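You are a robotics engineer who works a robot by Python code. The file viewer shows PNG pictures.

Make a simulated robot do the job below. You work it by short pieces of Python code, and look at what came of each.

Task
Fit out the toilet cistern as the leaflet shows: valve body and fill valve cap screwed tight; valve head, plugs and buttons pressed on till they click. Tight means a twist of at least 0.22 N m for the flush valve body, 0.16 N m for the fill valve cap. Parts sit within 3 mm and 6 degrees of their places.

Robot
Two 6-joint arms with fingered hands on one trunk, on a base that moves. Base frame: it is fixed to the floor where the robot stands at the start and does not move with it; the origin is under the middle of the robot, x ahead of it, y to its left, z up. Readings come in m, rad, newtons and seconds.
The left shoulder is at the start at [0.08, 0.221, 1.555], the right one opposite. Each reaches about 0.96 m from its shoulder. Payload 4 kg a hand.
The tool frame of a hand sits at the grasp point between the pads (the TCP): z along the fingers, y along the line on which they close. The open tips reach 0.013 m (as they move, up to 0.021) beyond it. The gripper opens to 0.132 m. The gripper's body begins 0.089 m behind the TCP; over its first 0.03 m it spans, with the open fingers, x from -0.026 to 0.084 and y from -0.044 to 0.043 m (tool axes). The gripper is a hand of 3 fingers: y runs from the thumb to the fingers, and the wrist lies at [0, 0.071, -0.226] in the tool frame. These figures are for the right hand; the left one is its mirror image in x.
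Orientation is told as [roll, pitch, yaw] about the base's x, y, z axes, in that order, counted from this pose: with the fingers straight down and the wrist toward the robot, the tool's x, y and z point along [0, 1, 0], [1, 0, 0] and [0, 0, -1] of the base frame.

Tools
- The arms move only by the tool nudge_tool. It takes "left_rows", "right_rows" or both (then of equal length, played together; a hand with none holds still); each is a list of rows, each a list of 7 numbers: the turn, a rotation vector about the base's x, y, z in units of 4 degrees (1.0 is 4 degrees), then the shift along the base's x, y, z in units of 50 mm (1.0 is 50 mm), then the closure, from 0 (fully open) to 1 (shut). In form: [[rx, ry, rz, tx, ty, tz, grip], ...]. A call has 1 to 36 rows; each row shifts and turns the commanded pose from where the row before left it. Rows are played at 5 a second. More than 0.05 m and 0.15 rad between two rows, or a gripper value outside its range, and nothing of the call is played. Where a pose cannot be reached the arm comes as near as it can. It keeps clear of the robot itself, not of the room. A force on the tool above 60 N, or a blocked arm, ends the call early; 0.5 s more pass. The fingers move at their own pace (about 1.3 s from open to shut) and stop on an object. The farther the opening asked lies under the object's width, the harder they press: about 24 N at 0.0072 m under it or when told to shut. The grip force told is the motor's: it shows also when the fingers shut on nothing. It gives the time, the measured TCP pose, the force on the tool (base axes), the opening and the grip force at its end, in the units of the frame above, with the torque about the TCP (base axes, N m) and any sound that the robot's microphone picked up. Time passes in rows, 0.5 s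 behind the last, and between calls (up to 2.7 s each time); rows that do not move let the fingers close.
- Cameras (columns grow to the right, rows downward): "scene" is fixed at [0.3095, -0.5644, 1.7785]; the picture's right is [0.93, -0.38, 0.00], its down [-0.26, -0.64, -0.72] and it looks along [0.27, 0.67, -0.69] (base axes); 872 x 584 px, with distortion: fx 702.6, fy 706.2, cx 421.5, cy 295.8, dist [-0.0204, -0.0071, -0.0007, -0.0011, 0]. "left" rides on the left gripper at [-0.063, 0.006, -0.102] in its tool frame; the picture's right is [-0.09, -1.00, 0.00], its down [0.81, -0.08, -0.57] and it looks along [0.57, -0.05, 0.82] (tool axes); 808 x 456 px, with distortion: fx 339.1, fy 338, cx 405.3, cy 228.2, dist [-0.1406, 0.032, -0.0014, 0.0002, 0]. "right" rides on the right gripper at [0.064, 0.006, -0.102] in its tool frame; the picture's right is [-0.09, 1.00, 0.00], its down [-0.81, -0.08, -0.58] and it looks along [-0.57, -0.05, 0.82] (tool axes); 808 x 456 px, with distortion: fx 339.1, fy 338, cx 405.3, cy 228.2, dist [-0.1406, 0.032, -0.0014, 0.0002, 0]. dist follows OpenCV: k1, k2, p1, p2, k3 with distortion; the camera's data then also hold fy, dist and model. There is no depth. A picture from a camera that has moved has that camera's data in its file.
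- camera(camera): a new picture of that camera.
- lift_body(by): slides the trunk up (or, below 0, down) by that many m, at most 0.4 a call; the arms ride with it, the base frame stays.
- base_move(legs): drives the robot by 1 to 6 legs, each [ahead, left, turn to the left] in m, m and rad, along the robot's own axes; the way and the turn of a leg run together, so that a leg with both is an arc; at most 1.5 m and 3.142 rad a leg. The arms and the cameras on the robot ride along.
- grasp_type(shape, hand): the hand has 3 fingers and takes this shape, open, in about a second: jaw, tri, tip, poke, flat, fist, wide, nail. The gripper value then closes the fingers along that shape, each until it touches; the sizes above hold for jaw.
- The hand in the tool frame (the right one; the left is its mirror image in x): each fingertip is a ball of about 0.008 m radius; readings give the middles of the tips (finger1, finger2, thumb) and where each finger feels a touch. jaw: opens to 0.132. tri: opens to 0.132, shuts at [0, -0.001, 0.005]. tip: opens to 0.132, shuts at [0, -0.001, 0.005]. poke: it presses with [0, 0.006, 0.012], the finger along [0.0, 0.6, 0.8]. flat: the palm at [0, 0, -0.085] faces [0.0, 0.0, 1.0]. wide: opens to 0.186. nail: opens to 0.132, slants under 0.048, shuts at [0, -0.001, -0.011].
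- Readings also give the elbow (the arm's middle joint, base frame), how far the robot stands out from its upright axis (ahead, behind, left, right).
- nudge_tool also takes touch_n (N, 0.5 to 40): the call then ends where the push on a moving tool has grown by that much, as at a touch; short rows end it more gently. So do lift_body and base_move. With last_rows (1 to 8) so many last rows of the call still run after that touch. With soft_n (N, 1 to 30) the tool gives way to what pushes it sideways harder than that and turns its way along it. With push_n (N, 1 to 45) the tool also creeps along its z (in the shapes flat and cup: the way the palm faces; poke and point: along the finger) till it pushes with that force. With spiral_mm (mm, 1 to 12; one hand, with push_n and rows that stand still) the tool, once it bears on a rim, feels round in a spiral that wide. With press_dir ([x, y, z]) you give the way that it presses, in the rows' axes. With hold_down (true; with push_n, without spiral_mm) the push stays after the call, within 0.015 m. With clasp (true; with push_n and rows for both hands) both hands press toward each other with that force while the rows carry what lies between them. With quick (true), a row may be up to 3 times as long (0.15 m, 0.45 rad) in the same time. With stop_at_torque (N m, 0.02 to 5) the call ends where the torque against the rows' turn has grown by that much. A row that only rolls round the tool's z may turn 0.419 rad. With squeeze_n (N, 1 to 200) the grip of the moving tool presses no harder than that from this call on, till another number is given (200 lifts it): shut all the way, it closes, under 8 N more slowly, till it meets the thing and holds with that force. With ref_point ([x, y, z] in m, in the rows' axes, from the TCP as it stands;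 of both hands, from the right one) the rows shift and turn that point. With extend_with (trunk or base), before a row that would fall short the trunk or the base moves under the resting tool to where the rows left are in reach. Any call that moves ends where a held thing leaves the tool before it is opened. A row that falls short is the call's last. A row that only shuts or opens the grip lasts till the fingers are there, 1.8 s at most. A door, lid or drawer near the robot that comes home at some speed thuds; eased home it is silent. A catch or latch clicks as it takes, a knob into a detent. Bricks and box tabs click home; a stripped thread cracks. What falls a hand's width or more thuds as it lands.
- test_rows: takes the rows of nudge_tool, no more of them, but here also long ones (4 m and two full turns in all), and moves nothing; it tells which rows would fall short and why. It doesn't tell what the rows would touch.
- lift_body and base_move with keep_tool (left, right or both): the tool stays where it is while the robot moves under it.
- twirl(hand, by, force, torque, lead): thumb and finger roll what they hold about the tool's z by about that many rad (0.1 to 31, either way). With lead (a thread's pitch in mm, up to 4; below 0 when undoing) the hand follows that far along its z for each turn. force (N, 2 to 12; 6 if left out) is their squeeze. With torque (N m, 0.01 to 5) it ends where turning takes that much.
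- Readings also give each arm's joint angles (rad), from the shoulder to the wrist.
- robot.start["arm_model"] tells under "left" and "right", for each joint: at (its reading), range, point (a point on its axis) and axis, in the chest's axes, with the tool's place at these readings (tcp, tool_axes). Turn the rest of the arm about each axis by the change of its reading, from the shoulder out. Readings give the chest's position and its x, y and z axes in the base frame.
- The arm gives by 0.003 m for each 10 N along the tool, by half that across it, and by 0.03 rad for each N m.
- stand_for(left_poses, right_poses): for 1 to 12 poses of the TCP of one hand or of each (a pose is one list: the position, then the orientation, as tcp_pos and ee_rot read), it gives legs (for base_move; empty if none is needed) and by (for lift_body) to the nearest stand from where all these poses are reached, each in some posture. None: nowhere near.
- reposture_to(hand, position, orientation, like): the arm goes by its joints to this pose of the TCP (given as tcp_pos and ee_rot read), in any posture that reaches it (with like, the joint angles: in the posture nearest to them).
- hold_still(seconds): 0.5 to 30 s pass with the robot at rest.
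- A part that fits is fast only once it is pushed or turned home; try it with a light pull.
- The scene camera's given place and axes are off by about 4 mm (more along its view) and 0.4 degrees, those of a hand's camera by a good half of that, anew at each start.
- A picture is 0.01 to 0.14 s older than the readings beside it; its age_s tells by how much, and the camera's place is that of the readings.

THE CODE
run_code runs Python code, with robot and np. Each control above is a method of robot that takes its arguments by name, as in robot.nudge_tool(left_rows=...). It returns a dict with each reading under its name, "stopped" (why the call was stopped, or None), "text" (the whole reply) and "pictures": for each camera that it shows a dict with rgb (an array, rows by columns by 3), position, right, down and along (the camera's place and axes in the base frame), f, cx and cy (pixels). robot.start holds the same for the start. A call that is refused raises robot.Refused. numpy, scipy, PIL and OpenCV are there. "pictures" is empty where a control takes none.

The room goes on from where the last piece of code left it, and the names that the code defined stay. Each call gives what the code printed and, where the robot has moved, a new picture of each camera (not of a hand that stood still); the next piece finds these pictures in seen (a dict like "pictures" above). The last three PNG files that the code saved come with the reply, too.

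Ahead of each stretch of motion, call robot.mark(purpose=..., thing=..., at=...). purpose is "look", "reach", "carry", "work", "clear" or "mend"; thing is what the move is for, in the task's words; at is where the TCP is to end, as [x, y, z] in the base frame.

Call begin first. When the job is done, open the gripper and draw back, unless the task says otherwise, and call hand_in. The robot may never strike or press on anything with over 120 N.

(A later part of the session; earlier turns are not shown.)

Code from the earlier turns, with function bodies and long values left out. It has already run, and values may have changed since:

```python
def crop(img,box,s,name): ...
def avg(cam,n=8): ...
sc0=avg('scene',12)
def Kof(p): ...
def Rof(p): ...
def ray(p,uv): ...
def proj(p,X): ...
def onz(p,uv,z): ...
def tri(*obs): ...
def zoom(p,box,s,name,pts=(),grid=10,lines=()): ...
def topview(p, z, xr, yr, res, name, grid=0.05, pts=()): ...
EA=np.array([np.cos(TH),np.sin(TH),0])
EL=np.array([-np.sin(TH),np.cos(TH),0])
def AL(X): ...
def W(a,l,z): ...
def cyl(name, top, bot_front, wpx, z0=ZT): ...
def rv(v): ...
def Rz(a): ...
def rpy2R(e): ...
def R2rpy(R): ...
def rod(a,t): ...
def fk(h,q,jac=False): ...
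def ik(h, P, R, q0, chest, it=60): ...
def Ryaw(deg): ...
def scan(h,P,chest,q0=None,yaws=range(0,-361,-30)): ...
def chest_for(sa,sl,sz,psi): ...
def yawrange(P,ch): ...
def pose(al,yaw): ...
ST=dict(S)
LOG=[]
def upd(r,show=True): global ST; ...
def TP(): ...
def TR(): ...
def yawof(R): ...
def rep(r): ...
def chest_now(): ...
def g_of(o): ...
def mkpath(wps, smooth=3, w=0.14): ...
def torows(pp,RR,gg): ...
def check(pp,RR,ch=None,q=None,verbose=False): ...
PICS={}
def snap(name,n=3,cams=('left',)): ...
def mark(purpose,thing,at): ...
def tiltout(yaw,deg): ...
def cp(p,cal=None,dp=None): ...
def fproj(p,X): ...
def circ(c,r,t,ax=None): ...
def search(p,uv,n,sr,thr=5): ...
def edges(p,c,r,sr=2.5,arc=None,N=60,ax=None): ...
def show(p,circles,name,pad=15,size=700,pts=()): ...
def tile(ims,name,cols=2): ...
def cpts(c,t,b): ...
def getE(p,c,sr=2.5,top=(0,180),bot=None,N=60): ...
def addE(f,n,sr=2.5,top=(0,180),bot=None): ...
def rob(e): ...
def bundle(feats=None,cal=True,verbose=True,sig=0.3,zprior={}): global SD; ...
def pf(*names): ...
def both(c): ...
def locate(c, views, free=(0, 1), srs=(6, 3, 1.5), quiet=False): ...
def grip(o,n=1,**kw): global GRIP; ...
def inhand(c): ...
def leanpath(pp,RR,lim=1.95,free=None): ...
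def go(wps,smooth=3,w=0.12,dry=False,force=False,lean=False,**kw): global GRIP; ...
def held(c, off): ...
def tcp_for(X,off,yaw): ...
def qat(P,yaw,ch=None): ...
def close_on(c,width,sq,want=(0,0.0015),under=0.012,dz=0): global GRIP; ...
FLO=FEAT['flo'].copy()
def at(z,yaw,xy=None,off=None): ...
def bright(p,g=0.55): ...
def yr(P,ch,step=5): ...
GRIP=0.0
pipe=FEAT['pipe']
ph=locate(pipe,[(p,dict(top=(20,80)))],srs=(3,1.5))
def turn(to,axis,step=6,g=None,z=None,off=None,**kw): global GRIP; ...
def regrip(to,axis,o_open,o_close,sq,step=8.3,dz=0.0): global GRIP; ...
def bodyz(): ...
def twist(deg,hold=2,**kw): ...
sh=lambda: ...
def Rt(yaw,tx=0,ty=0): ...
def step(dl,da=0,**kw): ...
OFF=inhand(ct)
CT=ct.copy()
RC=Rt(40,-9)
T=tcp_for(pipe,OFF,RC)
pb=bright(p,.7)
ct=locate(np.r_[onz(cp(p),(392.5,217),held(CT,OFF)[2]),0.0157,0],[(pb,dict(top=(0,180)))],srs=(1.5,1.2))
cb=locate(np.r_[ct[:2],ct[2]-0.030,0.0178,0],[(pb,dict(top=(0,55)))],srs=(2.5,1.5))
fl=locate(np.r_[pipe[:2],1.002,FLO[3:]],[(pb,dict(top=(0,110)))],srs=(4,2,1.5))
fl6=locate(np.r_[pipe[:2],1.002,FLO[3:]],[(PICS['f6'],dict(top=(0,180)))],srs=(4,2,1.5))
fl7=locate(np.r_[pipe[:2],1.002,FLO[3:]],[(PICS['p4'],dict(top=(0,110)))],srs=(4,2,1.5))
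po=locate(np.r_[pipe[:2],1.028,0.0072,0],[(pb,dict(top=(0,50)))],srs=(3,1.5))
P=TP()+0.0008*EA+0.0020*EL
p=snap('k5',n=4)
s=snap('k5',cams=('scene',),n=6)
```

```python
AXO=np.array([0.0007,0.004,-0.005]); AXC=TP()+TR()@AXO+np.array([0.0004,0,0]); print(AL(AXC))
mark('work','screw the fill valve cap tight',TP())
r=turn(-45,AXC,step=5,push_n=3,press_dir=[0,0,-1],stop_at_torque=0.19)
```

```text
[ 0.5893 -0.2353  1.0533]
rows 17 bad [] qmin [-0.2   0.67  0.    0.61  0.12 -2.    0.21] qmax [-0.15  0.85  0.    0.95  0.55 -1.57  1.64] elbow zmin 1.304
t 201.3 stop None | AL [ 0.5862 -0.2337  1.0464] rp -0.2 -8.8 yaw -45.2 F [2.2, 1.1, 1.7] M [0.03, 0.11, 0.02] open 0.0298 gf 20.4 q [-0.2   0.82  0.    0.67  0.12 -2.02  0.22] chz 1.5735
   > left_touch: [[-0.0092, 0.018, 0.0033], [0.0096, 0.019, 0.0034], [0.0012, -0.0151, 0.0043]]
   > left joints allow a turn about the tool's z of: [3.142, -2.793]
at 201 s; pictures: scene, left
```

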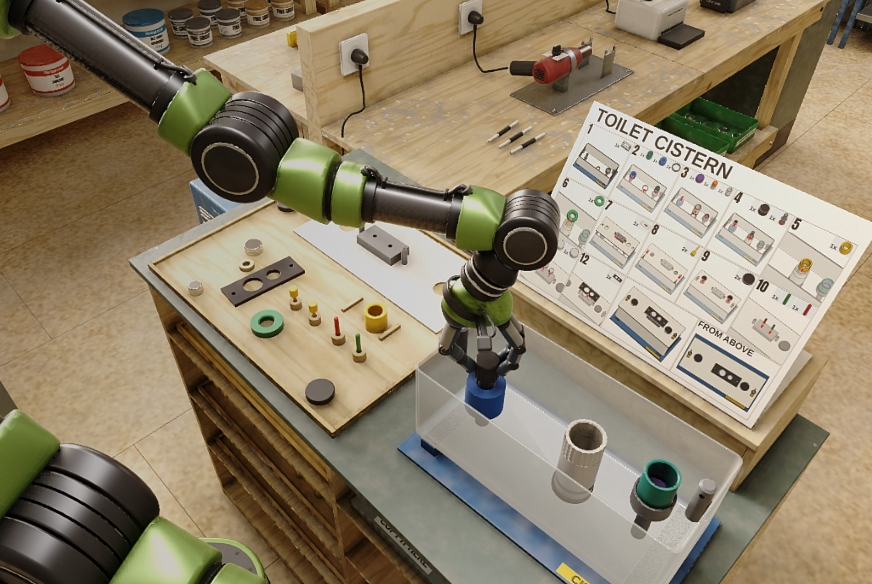

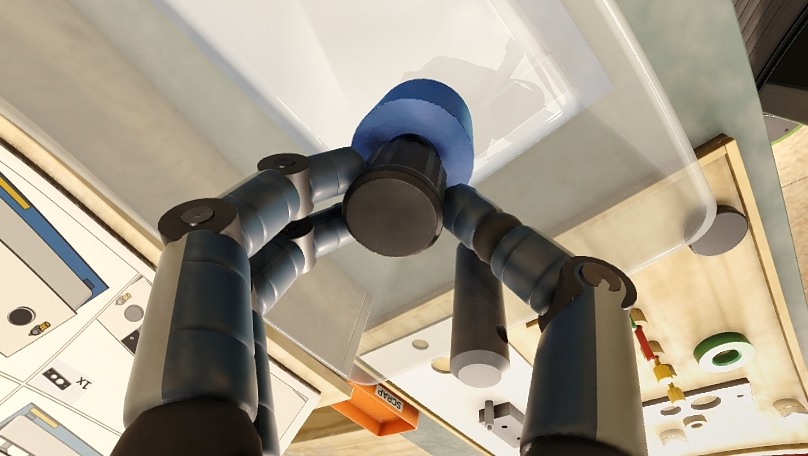

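```python
snap('k6')
tot=85
for k in range(5):
    regrip(40,AXC,0.046,0.019,20,dz=0.0008)
    y0=yawof(TR())
    r=turn(-40,AXC,step=3.5,push_n=3,press_dir=[0,0,-1],stop_at_torque=0.19); tot+=y0-yawof(TR())
    if r['stopped'] or ST['left_moment'][2]>0.1: break
print(tot)
```

```text
rows 13 bad [] qmin [-0.2   0.67  0.    0.63  0.11 -2.    0.21] qmax [-0.16  0.84  0.    0.94  0.55 -1.57  1.65] elbow zmin 1.305
t 206.7 stop None | AL [ 0.5875 -0.2363  1.0468] rp -0.1 -9.2 yaw 40.0 F [0.5, -0.3, -2.0] M [-0.03, 0.01, 0.05] open 0.0312 gf 19.7 q [-0.16  0.66  0.    0.97  0.54 -1.58  1.66] chz 1.5729
   > left_touch: [[-0.0101, 0.017, 0.0043], [0.0078, 0.0179, 0.0036], [0.0009, -0.0158, 0.0036]]
   > left joints allow a turn about the tool's z of: [0.698, -1.222]
rows 23 bad [] qmin [-0.2   0.67  0.    0.65  0.16 -2.    0.31] qmax [-0.16  0.83  0.    0.94  0.54 -1.57  1.65] elbow zmin 1.304
t 211.8 stop None | AL [ 0.587  -0.2329  1.0455] rp -0.1 -9.1 yaw -39.5 F [2.4, 3.7, 2.9] M [0.0, 0.0, 0.05] open 0.0317 gf 20.1 q [-0.2   0.82  0.    0.67  0.16 -2.01  0.32] chz 1.5734
   > left_touch: [[-0.0097, 0.0162, 0.0047], [0.008, 0.0182, 0.0034], [0.0008, -0.0149, 0.0029]]
   > left joints allow a turn about the tool's z of: [3.316, -2.618]
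rows 12 bad [] qmin [-0.2   0.68  0.    0.64  0.16 -1.99  0.32] qmax [-0.16  0.83  0.    0.93  0.54 -1.56  1.65] elbow zmin 1.306
t 217.3 stop None | AL [ 0.5879 -0.2376  1.0434] rp 0.1 -8.9 yaw 39.6 F [-0.1, 2.3, -0.1] M [-0.01, 0.01, -0.04] open 0.0337 gf 13.6 q [-0.16  0.67  0.    0.95  0.54 -1.57  1.65] chz 1.5733
   > left_touch: [[-0.0084, 0.0201, 0.004], [0.0097, 0.0188, 0.0033], [-0.0011, -0.0137, 0.0026]]
   > left joints allow a turn about the tool's z of: [0.698, -1.222]
rows 23 bad [] qmin [-0.2   0.68  0.    0.61  0.16 -1.98  0.31] qmax [-0.16  0.85  0.    0.91  0.54 -1.56  1.64] elbow zmin 1.307
t 222.5 stop None | AL [ 0.5866 -0.2336  1.042 ] rp 0.1 -8.8 yaw -39.5 F [0.2, 6.3, 2.3] M [0.02, 0.04, 0.07] open 0.0319 gf 20.0 q [-0.2   0.83  0.    0.65  0.16 -2.    0.32] chz 1.5737
   > left_touch: [[-0.0087, 0.0193, 0.003], [0.0098, 0.0189, 0.0047], [-0.0013, -0.0147, 0.0029]]
   > left joints allow a turn about the tool's z of: [3.316, -2.618]
rows 12 bad [] qmin [-0.2   0.68  0.    0.6   0.16 -1.97  0.31] qmax [-0.16  0.85  0.    0.91  0.54 -1.56  1.64] elbow zmin 1.307
t 227.0 stop None | AL [ 0.5881 -0.2397  1.0414] rp 0.4 -9.2 yaw 39.4 F [2.4, 3.2, -0.1] M [0.05, -0.03, 0.06] open 0.0326 gf 20.2 q [-0.16  0.67  0.    0.94  0.54 -1.57  1.65] chz 1.5731
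   > left_touch: [[-0.0094, 0.0189, 0.0035], [0.0088, 0.0185, 0.0042], [0.0, -0.0138, 0.0025]]
   > left joints allow a turn about the tool's z of: [0.698, -1.222]
rows 23 bad [] qmin [-0.2   0.69  0.    0.63  0.15 -1.98  0.31] qmax [-0.16  0.83  0.    0.89  0.54 -1.56  1.64] elbow zmin 1.309
t 232.3 stop None | AL [ 0.5859 -0.2329  1.0414] rp 0.2 -9.2 yaw -39.8 F [5.3, 4.5, 2.1] M [0.04, -0.01, 0.04] open 0.0311 gf 19.7 q [-0.2   0.81  0.    0.68  0.16 -2.    0.32] chz 1.5731
   > left_touch: [[-0.0091, 0.0173, 0.0045], [0.0094, 0.0196, 0.0035], [0.0002, -0.0139, 0.0019]]
   > left joints allow a turn about the tool's z of: [3.316, -2.618]
rows 12 bad [] qmin [-0.2   0.68  0.    0.65  0.16 -1.99  0.32] qmax [-0.16  0.82  0.    0.92  0.54 -1.56  1.65] elbow zmin 1.305
t 237.8 stop None | AL [ 0.5854 -0.2363  1.0393] rp 0.3 -9.1 yaw 40.1 F [0.6, 2.6, 0.7] M [0.07, -0.01, -0.03] open 0.031 gf 20.7 q [-0.16  0.66  0.    0.94  0.54 -1.57  1.65] chz 1.5731
   > left_touch: [[-0.01, 0.0185, 0.0044], [0.0088, 0.0179, 0.004], [-0.001, -0.0153, 0.003]]
   > left joints allow a turn about the tool's z of: [0.698, -1.222]
rows 23 bad [] qmin [-0.2   0.67  0.    0.6   0.15 -1.97  0.31] qmax [-0.16  0.84  0.    0.92  0.54 -1.56  1.65] elbow zmin 1.304
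t 243.0 stop None | AL [ 0.5887 -0.2322  1.0393] rp 0.1 -8.7 yaw -39.5 F [0.6, 10.0, 2.1] M [0.05, 0.13, 0.07] open 0.03 gf 20.3 q [-0.2   0.84  0.    0.62  0.16 -1.98  0.31] chz 1.5732
   > left_touch: [[-0.0098, 0.018, 0.0042], [0.0084, 0.0181, 0.0035], [-0.0012, -0.0165, 0.0042]]
   > left joints allow a turn about the tool's z of: [3.316, -2.618]
rows 12 bad [] qmin [-0.19  0.68  0.    0.56  0.16 -1.95  0.31] qmax [-0.16  0.86  0.    0.9   0.55 -1.55  1.64] elbow zmin 1.308
t 249.1 stop None | AL [ 0.5868 -0.2386  1.0378] rp 0.2 -9.1 yaw 39.4 F [2.9, 4.9, 1.0] M [0.0, -0.03, -0.06] open 0.0328 gf 20.2 q [-0.16  0.68  0.    0.92  0.54 -1.56  1.64] chz 1.5725
   > left_touch: [[-0.0084, 0.0185, 0.0044], [0.0095, 0.0199, 0.0044], [-0.001, -0.0132, 0.003]]
   > left joints allow a turn about the tool's z of: [0.698, -1.222]
rows 23 bad [] qmin [-0.2   0.68  0.    0.6   0.15 -1.96  0.31] qmax [-0.16  0.84  0.    0.89  0.54 -1.55  1.63] elbow zmin 1.307
t 254.2 stop None | AL [ 0.5868 -0.2336  1.038 ] rp 0.3 -8.7 yaw -39.4 F [1.4, 7.6, 3.2] M [0.06, 0.01, 0.03] open 0.0321 gf 19.6 q [-0.2   0.84  0.    0.61  0.16 -1.97  0.32] chz 1.5717
   > left_touch: [[-0.0078, 0.0182, 0.0048], [0.009, 0.0183, 0.0038], [0.0004, -0.0137, 0.0031]]
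   > left joints allow a turn about the tool's z of: [3.316, -2.618]
481.028427994425
at 254 s; pictures: scene, left
```

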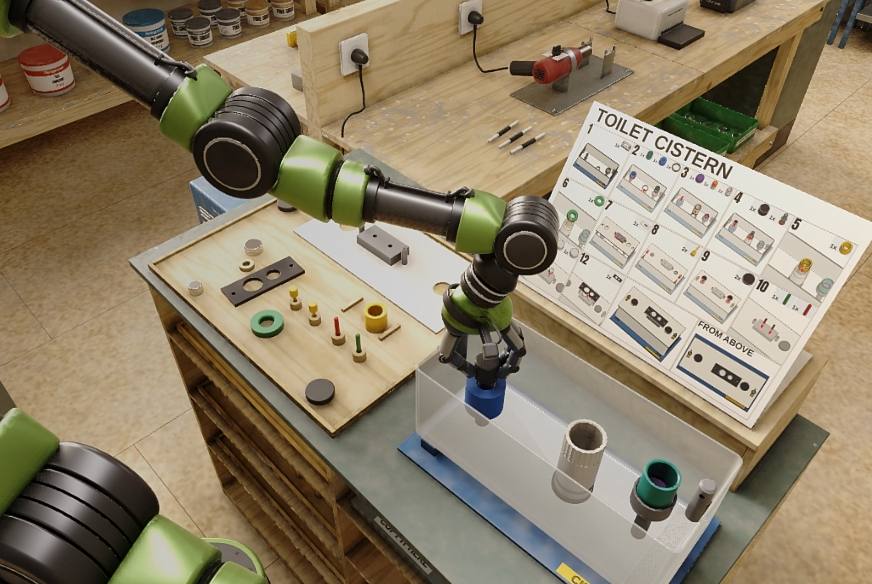

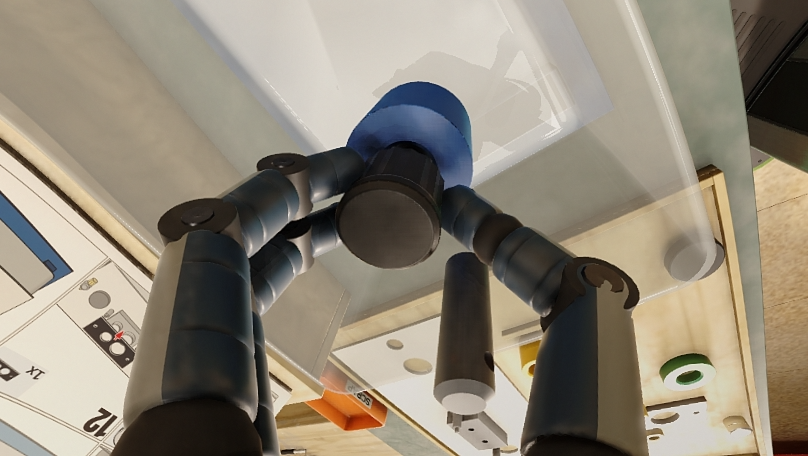

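```python
p=snap('k7',n=5); s=snap('k7',cams=('scene',),n=6)
def capz(p,uv):
    q=cp(p); pb=bright(p,.6)
    fl=locate(np.r_[pipe[:2],1.002,FLO[3:]],[(pb,dict(top=(0,100)))],srs=(5,3,1.5),quiet=True)
    d=ray(q,uv); o=q['position']; t=((fl[:2]+[0.0009,0.0007])-o[:2])@d[:2]/(d[:2]@d[:2]); X=o+t*d
    print(AL(X),AL(fl[:3])); return X
tile([zoom(bright(q,.6),(320,80,490,280),3.6,None,grid=20) for q in (PICS['k6'],p)],'a.png')
capz(PICS['k5'],(390.5,216.5)); capz(PICS['k6'],(390,216.5)); capz(p,(385.5,229))
```

```text
[ 0.589  -0.2341  1.0525] [ 0.5883 -0.2342  1.002 ]
[ 0.5928 -0.2337  1.0498] [ 0.5919 -0.2342  1.002 ]
[ 0.592  -0.2348  1.048 ] [ 0.5912 -0.2355  1.002 ]
at 254 s; pictures: a.png
```

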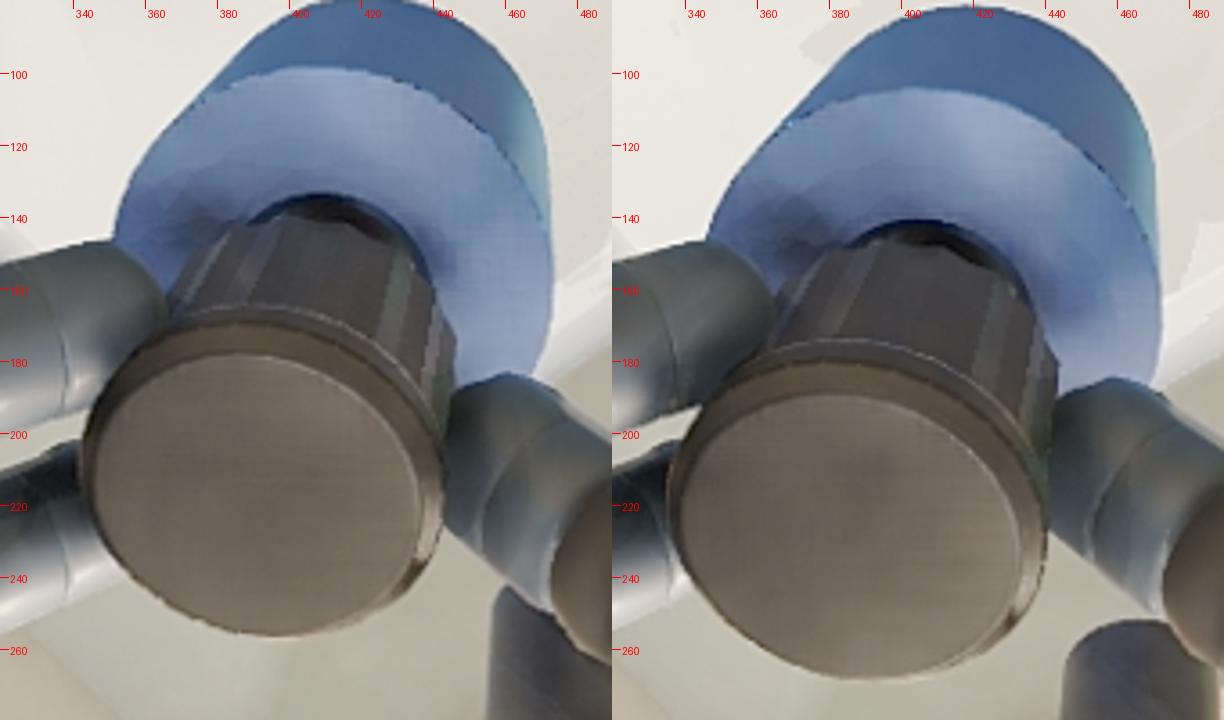

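```python
def regrip2(deg,o_open,o_close,sq,shift=np.zeros(3),step=8.3):
    global GRIP
    n=int(np.ceil(abs(deg)/step)); go_=g_of(o_open); GRIP=g_of(o_close)
    rows=[[0,0,0,0,0,0,go_]]+[[0,0,deg/n/4,*map(float,np.array(shift)/n/0.05),go_]]*n+[[0,0,0,0,0,0,GRIP]]
    return upd(robot.nudge_tool(left_rows=rows,squeeze_n=sq,ref_point=[float(v) for v in TR()@AXO]))
def turn2(deg,step=3.5,**kw):
    n=int(np.ceil(abs(deg)/step))
    return upd(robot.nudge_tool(left_rows=[[0,0,-deg/n/4,0,0,0,GRIP]]*n,ref_point=[float(v) for v in TR()@AXO],**kw))
sft=np.array([0.0007,0.0025,0.003])
for k in range(3):
    regrip2(40-yawof(TR()),0.046,0.019,20,sft)
    y0=yawof(TR())
    r=turn2(79,push_n=3,press_dir=[0,0,-1],stop_at_torque=0.19); tot+=y0-yawof(TR())
    F=np.array(ST['left_force']); sft=np.r_[np.clip(F[:2]*0.0002,-.0015,.0015),0.0015]
    if r['stopped'] or ST['left_moment'][2]>0.11: break
print(tot)
```

```text
t 258.7 stop None | AL [ 0.5862 -0.2383  1.0396] rp -0.1 -9.2 yaw 39.4 F [1.1, 1.6, -0.1] M [0.01, -0.01, 0.03] open 0.0328 gf 20.2 q [-0.16  0.67  0.    0.94  0.54 -1.57  1.64] chz 1.5731
   > left_touch: [[-0.0091, 0.0199, 0.0041], [0.0075, 0.0191, 0.0031], [0.0017, -0.0147, 0.0028]]
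   > left joints allow a turn about the tool's z of: [0.698, -1.222]
t 264.0 stop None | AL [ 0.5865 -0.2341  1.0389] rp 0.3 -8.8 yaw -39.1 F [1.8, 5.6, 3.5] M [0.06, 0.09, 0.08] open 0.0307 gf 19.9 q [-0.2   0.84  0.    0.62  0.16 -1.98  0.33] chz 1.5722
   > left_touch: [[-0.0089, 0.018, 0.0043], [0.0082, 0.019, 0.0035], [0.0008, -0.0156, 0.0042]]
   > left joints allow a turn about the tool's z of: [3.316, -2.618]
t 269.3 stop None | AL [ 0.5866 -0.2374  1.0394] rp 0.3 -9.1 yaw 39.5 F [1.6, 1.4, -0.6] M [-0.04, 0.01, 0.01] open 0.0326 gf 19.7 q [-0.16  0.67  0.    0.93  0.54 -1.57  1.64] chz 1.5726
   > left_touch: [[-0.009, 0.0194, 0.0036], [0.0096, 0.018, 0.0041], [-0.0004, -0.0145, 0.0029]]
   > left joints allow a turn about the tool's z of: [0.698, -1.222]
t 274.5 stop None | AL [ 0.5864 -0.2328  1.0392] rp 0.1 -8.8 yaw -38.7 F [3.8, 5.7, 3.5] M [0.09, 0.03, 0.06] open 0.0315 gf 20.2 q [-0.2   0.83  0.    0.63  0.17 -1.98  0.33] chz 1.5734
   > left_touch: [[-0.0079, 0.0182, 0.0036], [0.0099, 0.0182, 0.0046], [-0.0011, -0.0156, 0.0042]]
   > left joints allow a turn about the tool's z of: [3.316, -2.618]
t 279.9 stop None | AL [ 0.5862 -0.237   1.0376] rp 0.1 -9.0 yaw 39.6 F [1.6, 0.5, 0.6] M [0.0, -0.02, 0.05] open 0.0311 gf 19.6 q [-0.16  0.67  0.    0.93  0.54 -1.56  1.64] chz 1.5718
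   > left_touch: [[-0.009, 0.0173, 0.0044], [0.0093, 0.0179, 0.0039], [0.0004, -0.0152, 0.0025]]
   > left joints allow a turn about the tool's z of: [0.698, -1.222]
t 284.9 stop None | AL [ 0.588  -0.2328  1.0377] rp 0.0 -8.7 yaw -39.1 F [-0.4, 1.7, 1.7] M [0.0, 0.0, 0.0] open 0.0307 gf 20.3 q [-0.2   0.84  0.    0.61  0.16 -1.97  0.32] chz 1.5718
   > left_touch: [[-0.0091, 0.0175, 0.0044], [0.0084, 0.018, 0.0043], [-0.0002, -0.0145, 0.0036]]
   > left joints allow a turn about the tool's z of: [3.316, -2.618]
716.5140817931932
at 285 s; pictures: scene
```

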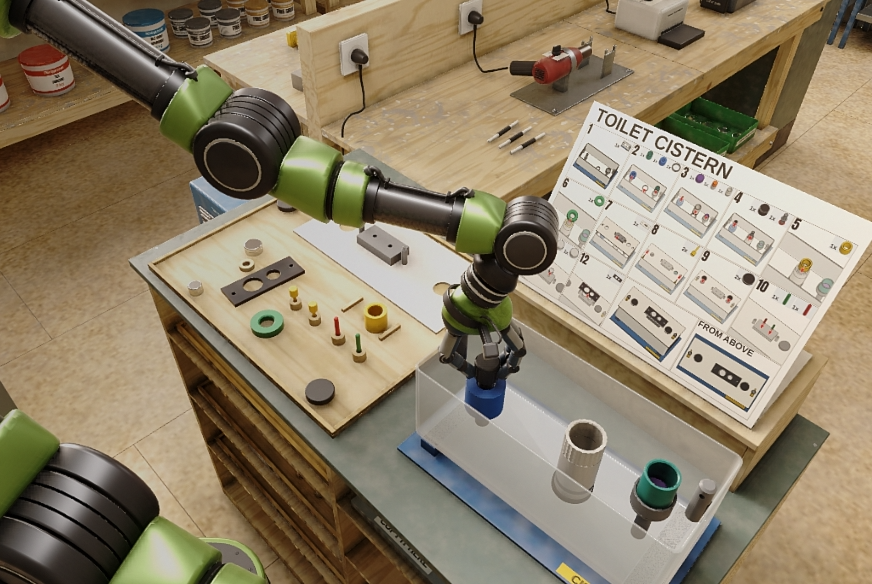

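```python
p=snap('k8',n=5); s=snap('k8',cams=('scene',),n=8)
tile([zoom(bright(q,.6),(320,80,490,280),3.3,None,grid=20) for q in (PICS['k7'],p)]+[zoom(bright(q,.6),(455,345,520,410),9,None) for q in (PICS['k7_scene'],s)],'a.png')
```

```text
at 285 s; pictures: a.png
```

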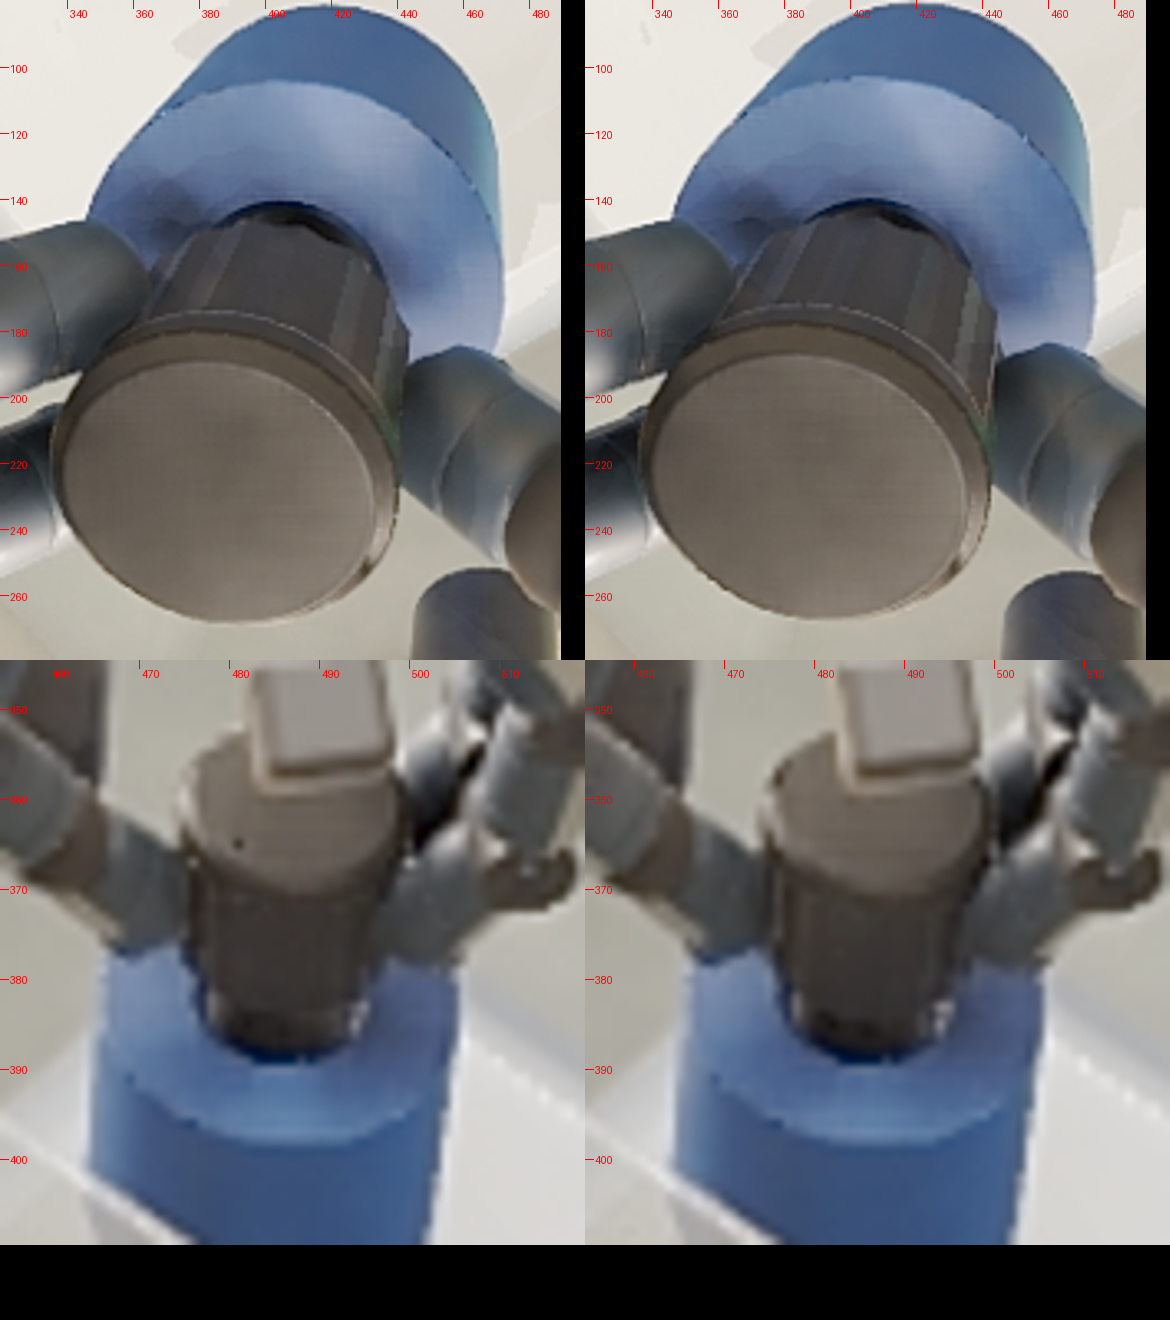

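```python
def capz(p,uv):
    q=cp(p); pb=bright(p,.6)
    fl=locate(np.r_[pipe[:2],1.002,FLO[3:]],[(pb,dict(top=(0,95),bot=(0,60)))],srs=(5,3,1.5),quiet=True)
    c=locate(np.r_[onz(q,uv,1.05),0.0158,0],[(pb,dict(top=(0,180)))],free=(0,1,2),srs=(2,1.5,1.2),quiet=True)
    d=c[:3]-q['position']; o=q['position']; t=(fl[:2]-o[:2])@d[:2]/(d[:2]@d[:2]); X=o+t*d
    print('ray',AL(X),'size',AL(c[:3]),'float',AL(fl[:3]),'tcp z',p['tcp'][2])
for n,uv in (('k5',(390.5,216.5)),('k6',(390,216.5)),('k7',(385.5,229)),('k8',(387,227.5))): capz(PICS[n],uv)
for n in ('k7_scene','k8_scene'):
    locate(np.r_[pipe[:2],1.047,0.016,0],[(bright(PICS[n],.6),dict(top=(0,70)))],free=(2,),srs=(2,1.5))
    locate(np.r_[pipe[:2],1.046,0.0175,0],[(bright(PICS[n],.6),dict(top=(-125,25)))],free=(2,),srs=(2,1.5))
print([l for e in LOG[-20:] for l in e['text'].split('\n') if 'sound' in l or 'crack' in l or 'click' in l])
```

```text
ray [ 0.5888 -0.2341  1.0522] size [ 0.5881 -0.2329  1.05  ] float [ 0.5882 -0.2344  1.002 ] tcp z 1.0478
ray [ 0.5916 -0.2338  1.0533] size [ 0.592  -0.2335  1.0526] float [ 0.5919 -0.2342  1.002 ] tcp z 1.0464
ray [ 0.5909 -0.2353  1.0511] size [ 0.5912 -0.235   1.0506] float [ 0.5912 -0.2356  1.002 ] tcp z 1.038
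ray [ 0.5909 -0.2343  1.0497] size [ 0.5914 -0.2339  1.0489] float [ 0.5912 -0.2346  1.002 ] tcp z 1.0377
loc [ 0.5892 -0.2349  1.0491] d 32.0 h 0.0 n 23 med 0.52
loc [ 0.5892 -0.2349  1.048 ] d 35.0 h 0.0 n 8 med 0.14
loc [ 0.5892 -0.2349  1.048 ] d 32.0 h 0.0 n 23 med 0.51
loc [ 0.5892 -0.2349  1.0475] d 35.0 h 0.0 n 8 med 0.09
[]
at 285 s; pictures: none, as the robot has not moved
```

```python
sft=np.array([0.0,0.0003,0.001])
for k in range(4):
    regrip2(40-yawof(TR()),0.046,0.019,20,sft)
    y0=yawof(TR())
    r=turn2(80,push_n=3,press_dir=[0,0,-1],stop_at_torque=0.19); tot+=y0-yawof(TR())
    F=np.array(ST['left_force']); sft=np.r_[np.clip(F[:2]*0.0002,-.0015,.0015),0.0012]
    if r['stopped'] or ST['left_moment'][2]>0.11: break
print(tot)
```

```text
t 289.7 stop None | AL [ 0.5881 -0.2377  1.0365] rp -0.1 -9.1 yaw 39.8 F [0.0, 0.7, 0.5] M [-0.06, 0.04, 0.07] open 0.031 gf 13.6 q [-0.16  0.67  0.    0.93  0.54 -1.55  1.64] chz 1.5718
   > left_touch: [[-0.01, 0.0188, 0.0038], [0.0078, 0.0175, 0.0042], [0.0001, -0.0162, 0.004]]
   > left joints allow a turn about the tool's z of: [0.698, -1.222]
t 294.9 stop None | AL [ 0.5872 -0.2334  1.0348] rp -0.1 -8.7 yaw -40.3 F [1.8, 4.0, 2.5] M [0.01, 0.03, 0.04] open 0.031 gf 19.5 q [-0.2   0.84  0.    0.61  0.16 -1.97  0.3 ] chz 1.5731
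   > left_touch: [[-0.0106, 0.0174, 0.0041], [0.0078, 0.0183, 0.0041], [0.0013, -0.0151, 0.0043]]
   > left joints allow a turn about the tool's z of: [3.316, -2.618]
t 300.5 stop None | AL [ 0.5864 -0.2376  1.0345] rp 0.0 -8.8 yaw 39.8 F [-0.6, -0.4, 0.1] M [0.03, 0.0, -0.04] open 0.0305 gf 20.0 q [-0.16  0.67  0.    0.92  0.55 -1.56  1.64] chz 1.5726
   > left_touch: [[-0.008, 0.0197, 0.0033], [0.0092, 0.018, 0.0037], [-0.0011, -0.015, 0.004]]
   > left joints allow a turn about the tool's z of: [0.698, -1.222]
t 305.6 stop None | AL [ 0.5885 -0.2329  1.034 ] rp -0.1 -8.9 yaw -39.6 F [2.6, 1.7, 3.3] M [0.04, -0.01, 0.05] open 0.0306 gf 20.3 q [-0.2   0.84  0.    0.61  0.16 -1.96  0.31] chz 1.5728
   > left_touch: [[-0.0075, 0.0188, 0.0044], [0.0093, 0.017, 0.0044], [-0.0011, -0.0157, 0.0036]]
   > left joints allow a turn about the tool's z of: [3.316, -2.618]
t 311.0 stop None | AL [ 0.5883 -0.2378  1.0337] rp -0.2 -9.0 yaw 39.6 F [0.7, -1.6, -0.4] M [-0.02, -0.01, 0.06] open 0.0293 gf 17.6 q [-0.16  0.67  0.    0.92  0.54 -1.55  1.63] chz 1.5717
   > left_touch: [[-0.0091, 0.0169, 0.0039], [0.0076, 0.0182, 0.0035], [-0.0003, -0.0165, 0.0048]]
   > left joints allow a turn about the tool's z of: [0.524, -1.222]
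t 316.2 stop None | AL [ 0.5879 -0.2345  1.0326] rp -0.2 -8.6 yaw -40.4 F [-0.7, -1.0, 3.6] M [-0.02, 0.0, 0.07] open 0.0297 gf 20.3 q [-0.2   0.86  0.    0.57  0.16 -1.95  0.29] chz 1.5729
   > left_touch: [[-0.0091, 0.0173, 0.0041], [0.0091, 0.0181, 0.0037], [0.0008, -0.0146, 0.0043]]
   > left joints allow a turn about the tool's z of: [3.316, -2.618]
t 320.6 stop None | AL [ 0.5878 -0.2378  1.033 ] rp 0.1 -9.2 yaw 39.9 F [1.8, 1.1, -0.3] M [0.03, -0.04, 0.07] open 0.0324 gf 19.7 q [-0.16  0.67  0.    0.91  0.54 -1.54  1.63] chz 1.5725
   > left_touch: [[-0.0088, 0.0174, 0.0042], [0.0094, 0.0181, 0.0041], [0.0011, -0.0161, 0.0021]]
   > left joints allow a turn about the tool's z of: [0.524, -1.222]
t 325.7 stop None | AL [ 0.5876 -0.234   1.0318] rp -0.1 -9.1 yaw -40.0 F [1.9, 0.4, 1.7] M [0.02, -0.03, 0.04] open 0.0311 gf 19.6 q [-0.2   0.84  0.    0.59  0.16 -1.95  0.3 ] chz 1.5725
   > left_touch: [[-0.0088, 0.0167, 0.0043], [0.0085, 0.0175, 0.0043], [0.0002, -0.0162, 0.0025]]
   > left joints allow a turn about the tool's z of: [3.316, -2.618]
1035.880756799114
at 326 s; pictures: scene, left
```

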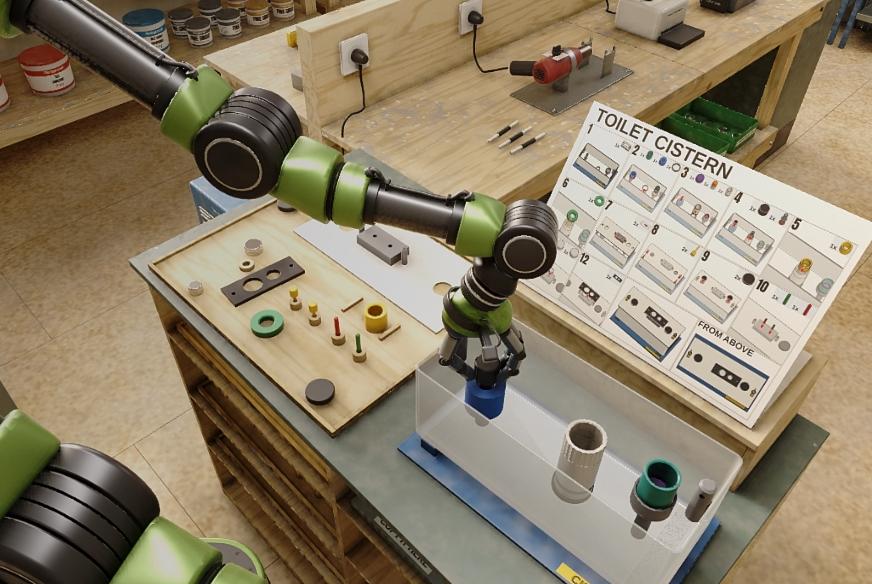

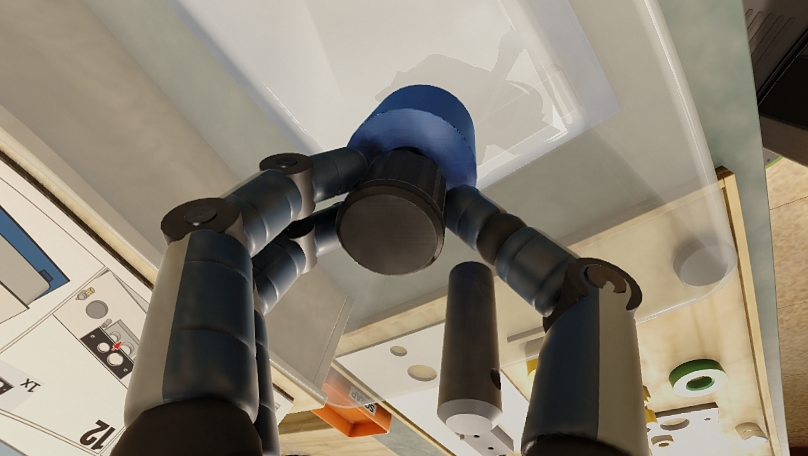

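```python
p=snap('k9',n=5); s=snap('k9',cams=('scene',),n=8)
capz(p,(387.5,234))
locate(np.r_[pipe[:2],1.047,0.016,0],[(bright(s,.6),dict(top=(0,70)))],free=(2,),srs=(2,1.5))
tile([zoom(bright(p,.6),(320,80,490,290),3.3,None,grid=20),zoom(bright(s,.6),(455,345,520,410),9,None)],'a.png')
```

```text
ray [ 0.5905 -0.2343  1.0477] size [ 0.5896 -0.235   1.0492] float [ 0.5908 -0.2345  1.002 ] tcp z 1.0318
loc [ 0.5892 -0.2349  1.0473] d 32.0 h 0.0 n 23 med 0.39
at 326 s; pictures: a.png
```

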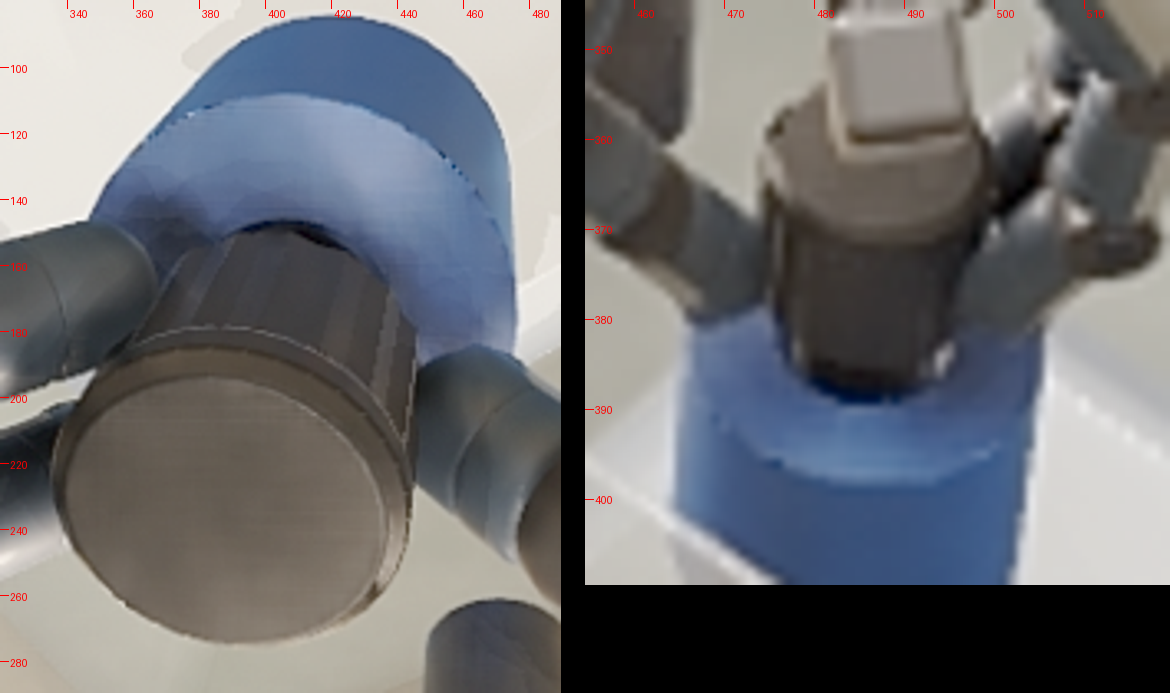

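```python
sft=np.array([0.0003,0.0,0.007])
for k in range(4):
    regrip2(40.5-yawof(TR()),0.046,0.019,20,sft)
    y0=yawof(TR())
    r=turn2(83,push_n=3,press_dir=[0,0,-1],stop_at_torque=0.19); tot+=y0-yawof(TR())
    F=np.array(ST['left_force']); sft=np.r_[np.clip(F[:2]*0.0002,-.0015,.0015),0.002]
    if r['stopped'] or ST['left_moment'][2]>0.11: break
print(tot)
```

```text
t 330.3 stop None | AL [ 0.5873 -0.2374  1.0368] rp 0.3 -9.2 yaw 40.2 F [0.5, -0.1, -0.5] M [-0.02, 0.03, -0.05] open 0.0305 gf 19.9 q [-0.16  0.67  0.    0.92  0.54 -1.56  1.65] chz 1.5725
   > left_touch: [[-0.0079, 0.018, 0.004], [0.009, 0.0165, 0.0035], [-0.0015, -0.0158, 0.0038]]
   > left joints allow a turn about the tool's z of: [0.698, -1.222]
t 333.6 stop stopped in row 12 (left hand): the torque grew by the amount asked; the commanded pose is now the measured one | AL [ 0.5873 -0.2362  1.0366] rp -0.1 -9.1 yaw 3.8 F [0.0, 0.2, 1.7] M [0.03, 0.02, 0.06] open 0.0298 gf 19.7 q [-0.17  0.75  0.    0.78  0.47 -1.8   1.06] chz 1.5726
   > left_touch: [[-0.0082, 0.0179, 0.0038], [0.0091, 0.0171, 0.0038], [0.0001, -0.0142, 0.0035]]
   > left joints allow a turn about the tool's z of: [0.524, -1.92]
   > stopped in row 12 (left hand): the torque grew by the amount asked; the commanded pose is now the measured one
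1072.3208725694342
at 334 s; pictures: scene, left
```

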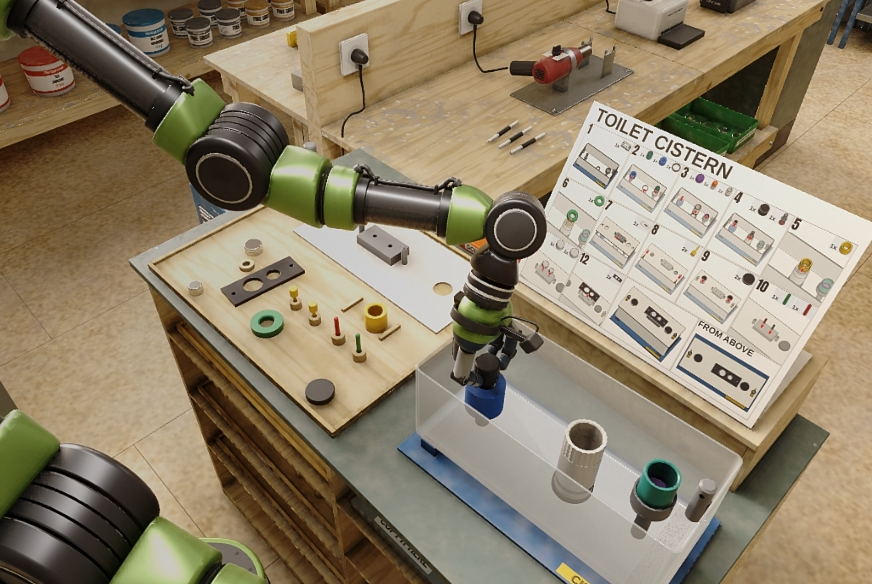

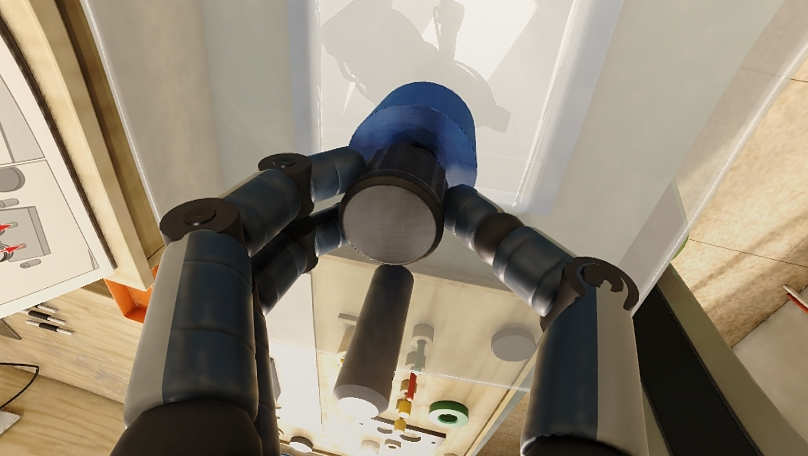

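```python
snap('k10')
for k in range(5):
    twist(1.5)
    if ST['left_moment'][2]>=0.225: break
```

```text
t 334.3 stop None | AL [ 0.5874 -0.236   1.0367] rp -0.1 -9.1 yaw 2.5 F [0.9, -0.5, 1.1] M [-0.03, 0.01, 0.17] open 0.03 gf 20.3 q [-0.17  0.76  0.    0.77  0.46 -1.81  1.04] chz 1.5726
   > left_mean force: [0.41, 0.15, 0.67]
   > left_touch: [[-0.0085, 0.0177, 0.0039], [0.0088, 0.0173, 0.004], [0.0006, -0.0153, 0.0038]]
   > left joints allow a turn about the tool's z of: [0.524, -1.92]
t 335.0 stop None | AL [ 0.5873 -0.2359  1.0367] rp 0.1 -8.9 yaw 0.7 F [0.9, 0.7, -0.2] M [-0.05, 0.01, 0.21] open 0.03 gf 20.5 q [-0.17  0.76  0.    0.76  0.45 -1.82  1.01] chz 1.5726
   > left_mean force: [0.75, 0.29, 0.68]
   > left_touch: [[-0.0087, 0.0175, 0.0043], [0.0091, 0.0172, 0.0049], [-0.0005, -0.0148, 0.0044]]
   > left joints allow a turn about the tool's z of: [0.524, -1.92]
t 335.9 stop None | AL [ 0.5873 -0.2359  1.0367] rp 0.0 -9.0 yaw -0.5 F [0.0, 0.2, 1.7] M [0.0, 0.02, 0.24] open 0.03 gf 20.1 q [-0.17  0.76  0.    0.75  0.45 -1.83  0.99] chz 1.5726
   > left_mean force: [0.84, 0.03, 0.55]
   > left_touch: [[-0.0093, 0.0178, 0.0036], [0.0093, 0.0161, 0.0038], [-0.0007, -0.0153, 0.0034]]
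   > left joints allow a turn about the tool's z of: [0.524, -1.92]
at 336 s; pictures: scene, left
```

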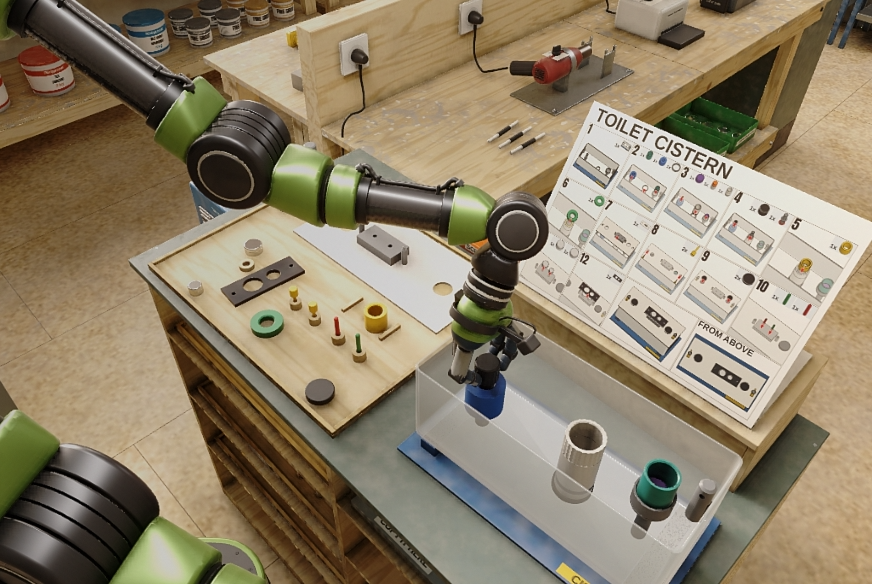

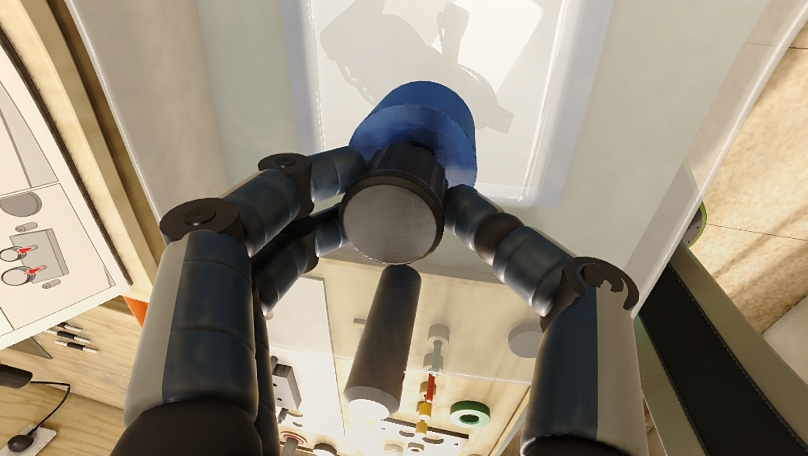

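```python
P=TP(); mark('clear','fill valve cap',P+[0,0,.085])
grip(0.048)
tb=locate(np.r_[onz(cp(sc0),(309,144.7),1.014),0.0127,0.01],[(sc0,dict(top=(180,85)))],srs=(1.5,1.2)); 
ft=onz(cp(sc0),(315.2,193.5),0.893); print(AL(ft)); 
d=ray(cp(sc0),(309,144.7)); o=cp(sc0)['position']; tb[:3]=o+d*((ft[:2]-o[:2])@d[:2]/(d[:2]@d[:2])); print(AL(tb[:3]))
mark('reach','overflow tube',[ft[0],ft[1],tb[2]-.003])
go([(P+[0,0,.06],Rt(15,-7),None,.025),(W(.6,-.2,1.13),Rt(40,-4),None,.04),(W(.69,.15,1.12),100,None,.048),([ft[0],ft[1],1.07],140,g_of(0.046),.04)],lean=True)
p=snap('u1')
for L in (0.09,0.11,0.125,0.14):
    ch=(chest_now()[0]+(L-sh()[1])*EL,chest_now()[1])
    for ty in (-8,0,8):
        o=[]
        for P_,y in (((.765,.18,.905),181.5),((.765,.18,1.12),165),((.598,-.382,1.065),3.4),((.598,-.382,1.115),3.4),((.599,-.399,1.095),3.4)):
            ok,q=qat(W(*P_),Rt(y,0,ty),ch); o.append('%s(%.2f,%.2f,%.2f)'%('ok' if ok else 'NO',q[3],q[5],q[6]))
        print(L,ty,*o)
```

```text
t 337.2 stop None | AL [ 0.5871 -0.2357  1.0361] rp -0.1 -9.3 yaw -1.0 F [0.2, -0.3, 0.5] M [0.0, 0.0, -0.01] open 0.0472 gf 0.3 q [-0.17  0.76  0.    0.77  0.44 -1.83  0.98] chz 1.5726
   > left_mean force: [0.36, 0.21, 0.5]
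   > left joints allow a turn about the tool's z of: [0.524, -1.92]
loc [0.7829 0.4346 1.014 ] d 25.4 h 10.0 n 27 med 0.16
[0.7831 0.4343 0.893 ]
[0.783  0.4343 1.0141]
rows 25 bad [] qmin [-0.17  0.19  0.    0.74  0.44 -1.89  0.98] qmax [ 1.19  0.77  0.    1.89  0.68 -1.5   2.12] elbow zmin 1.212
t 343.7 stop None | AL [0.7842 0.4343 1.068 ] rp -0.2 0.3 yaw 139.7 F [-0.1, 0.2, -0.3] M [-0.02, 0.01, 0.01] open 0.046 gf 0.1 q [ 1.19  0.38  0.    1.47  0.62 -1.5   2.09] chz 1.572
   > left joints allow a turn about the tool's z of: [0.873, -0.873]
0.09 -8 NO(1.24,-0.73,3.00) ok(1.84,-1.38,2.68) ok(1.02,-1.98,0.99) NO(1.15,-2.01,1.09) ok(1.02,-2.01,1.04)
0.09 0 ok(1.23,-0.76,2.89) ok(1.79,-1.43,2.69) ok(0.85,-1.99,1.04) NO(1.00,-2.01,1.14) NO(0.84,-2.01,1.09)
0.09 8 ok(1.20,-0.79,2.78) ok(1.73,-1.47,2.72) ok(0.58,-1.96,1.06) NO(0.80,-2.01,1.17) ok(0.56,-1.99,1.10)
0.11 -8 NO(1.25,-0.73,3.00) ok(1.85,-1.37,2.72) ok(0.92,-1.93,0.98) NO(1.06,-2.01,1.08) ok(0.91,-1.96,1.03)
0.11 0 ok(1.25,-0.75,2.95) ok(1.81,-1.42,2.73) ok(0.71,-1.93,1.02) NO(0.89,-2.01,1.12) ok(0.70,-1.96,1.06)
0.11 8 ok(1.22,-0.78,2.83) ok(1.75,-1.46,2.75) NO(0.21,-1.79,0.99) NO(0.64,-2.01,1.14) NO(0.27,-1.85,1.04)
0.125 -8 NO(1.25,-0.74,3.00) ok(1.85,-1.37,2.75) ok(0.83,-1.89,0.97) ok(0.98,-2.01,1.07) ok(0.82,-1.92,1.02)
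0.125 0 ok(1.26,-0.75,3.00) ok(1.82,-1.42,2.76) ok(0.57,-1.87,1.00) NO(0.79,-2.01,1.11) ok(0.55,-1.89,1.03)
0.125 8 ok(1.23,-0.78,2.88) ok(1.76,-1.45,2.78) NO(0.18,-1.78,0.99) ok(0.46,-1.96,1.10) NO(0.12,-1.78,1.01)
0.14 -8 NO(1.26,-0.75,3.00) ok(1.86,-1.37,2.78) ok(0.73,-1.84,0.96) ok(0.90,-1.97,1.06) ok(0.72,-1.87,1.00)
0.14 0 NO(1.26,-0.75,3.00) ok(1.82,-1.41,2.79) ok(0.33,-1.76,0.94) ok(0.67,-1.96,1.09) NO(0.21,-1.74,0.95)
0.14 8 ok(1.24,-0.77,2.93) ok(1.78,-1.45,2.81) NO(0.03,-1.70,0.96) NO(0.32,-1.89,1.07) NO(0.09,-1.76,1.01)
at 344 s; pictures: scene, left
```

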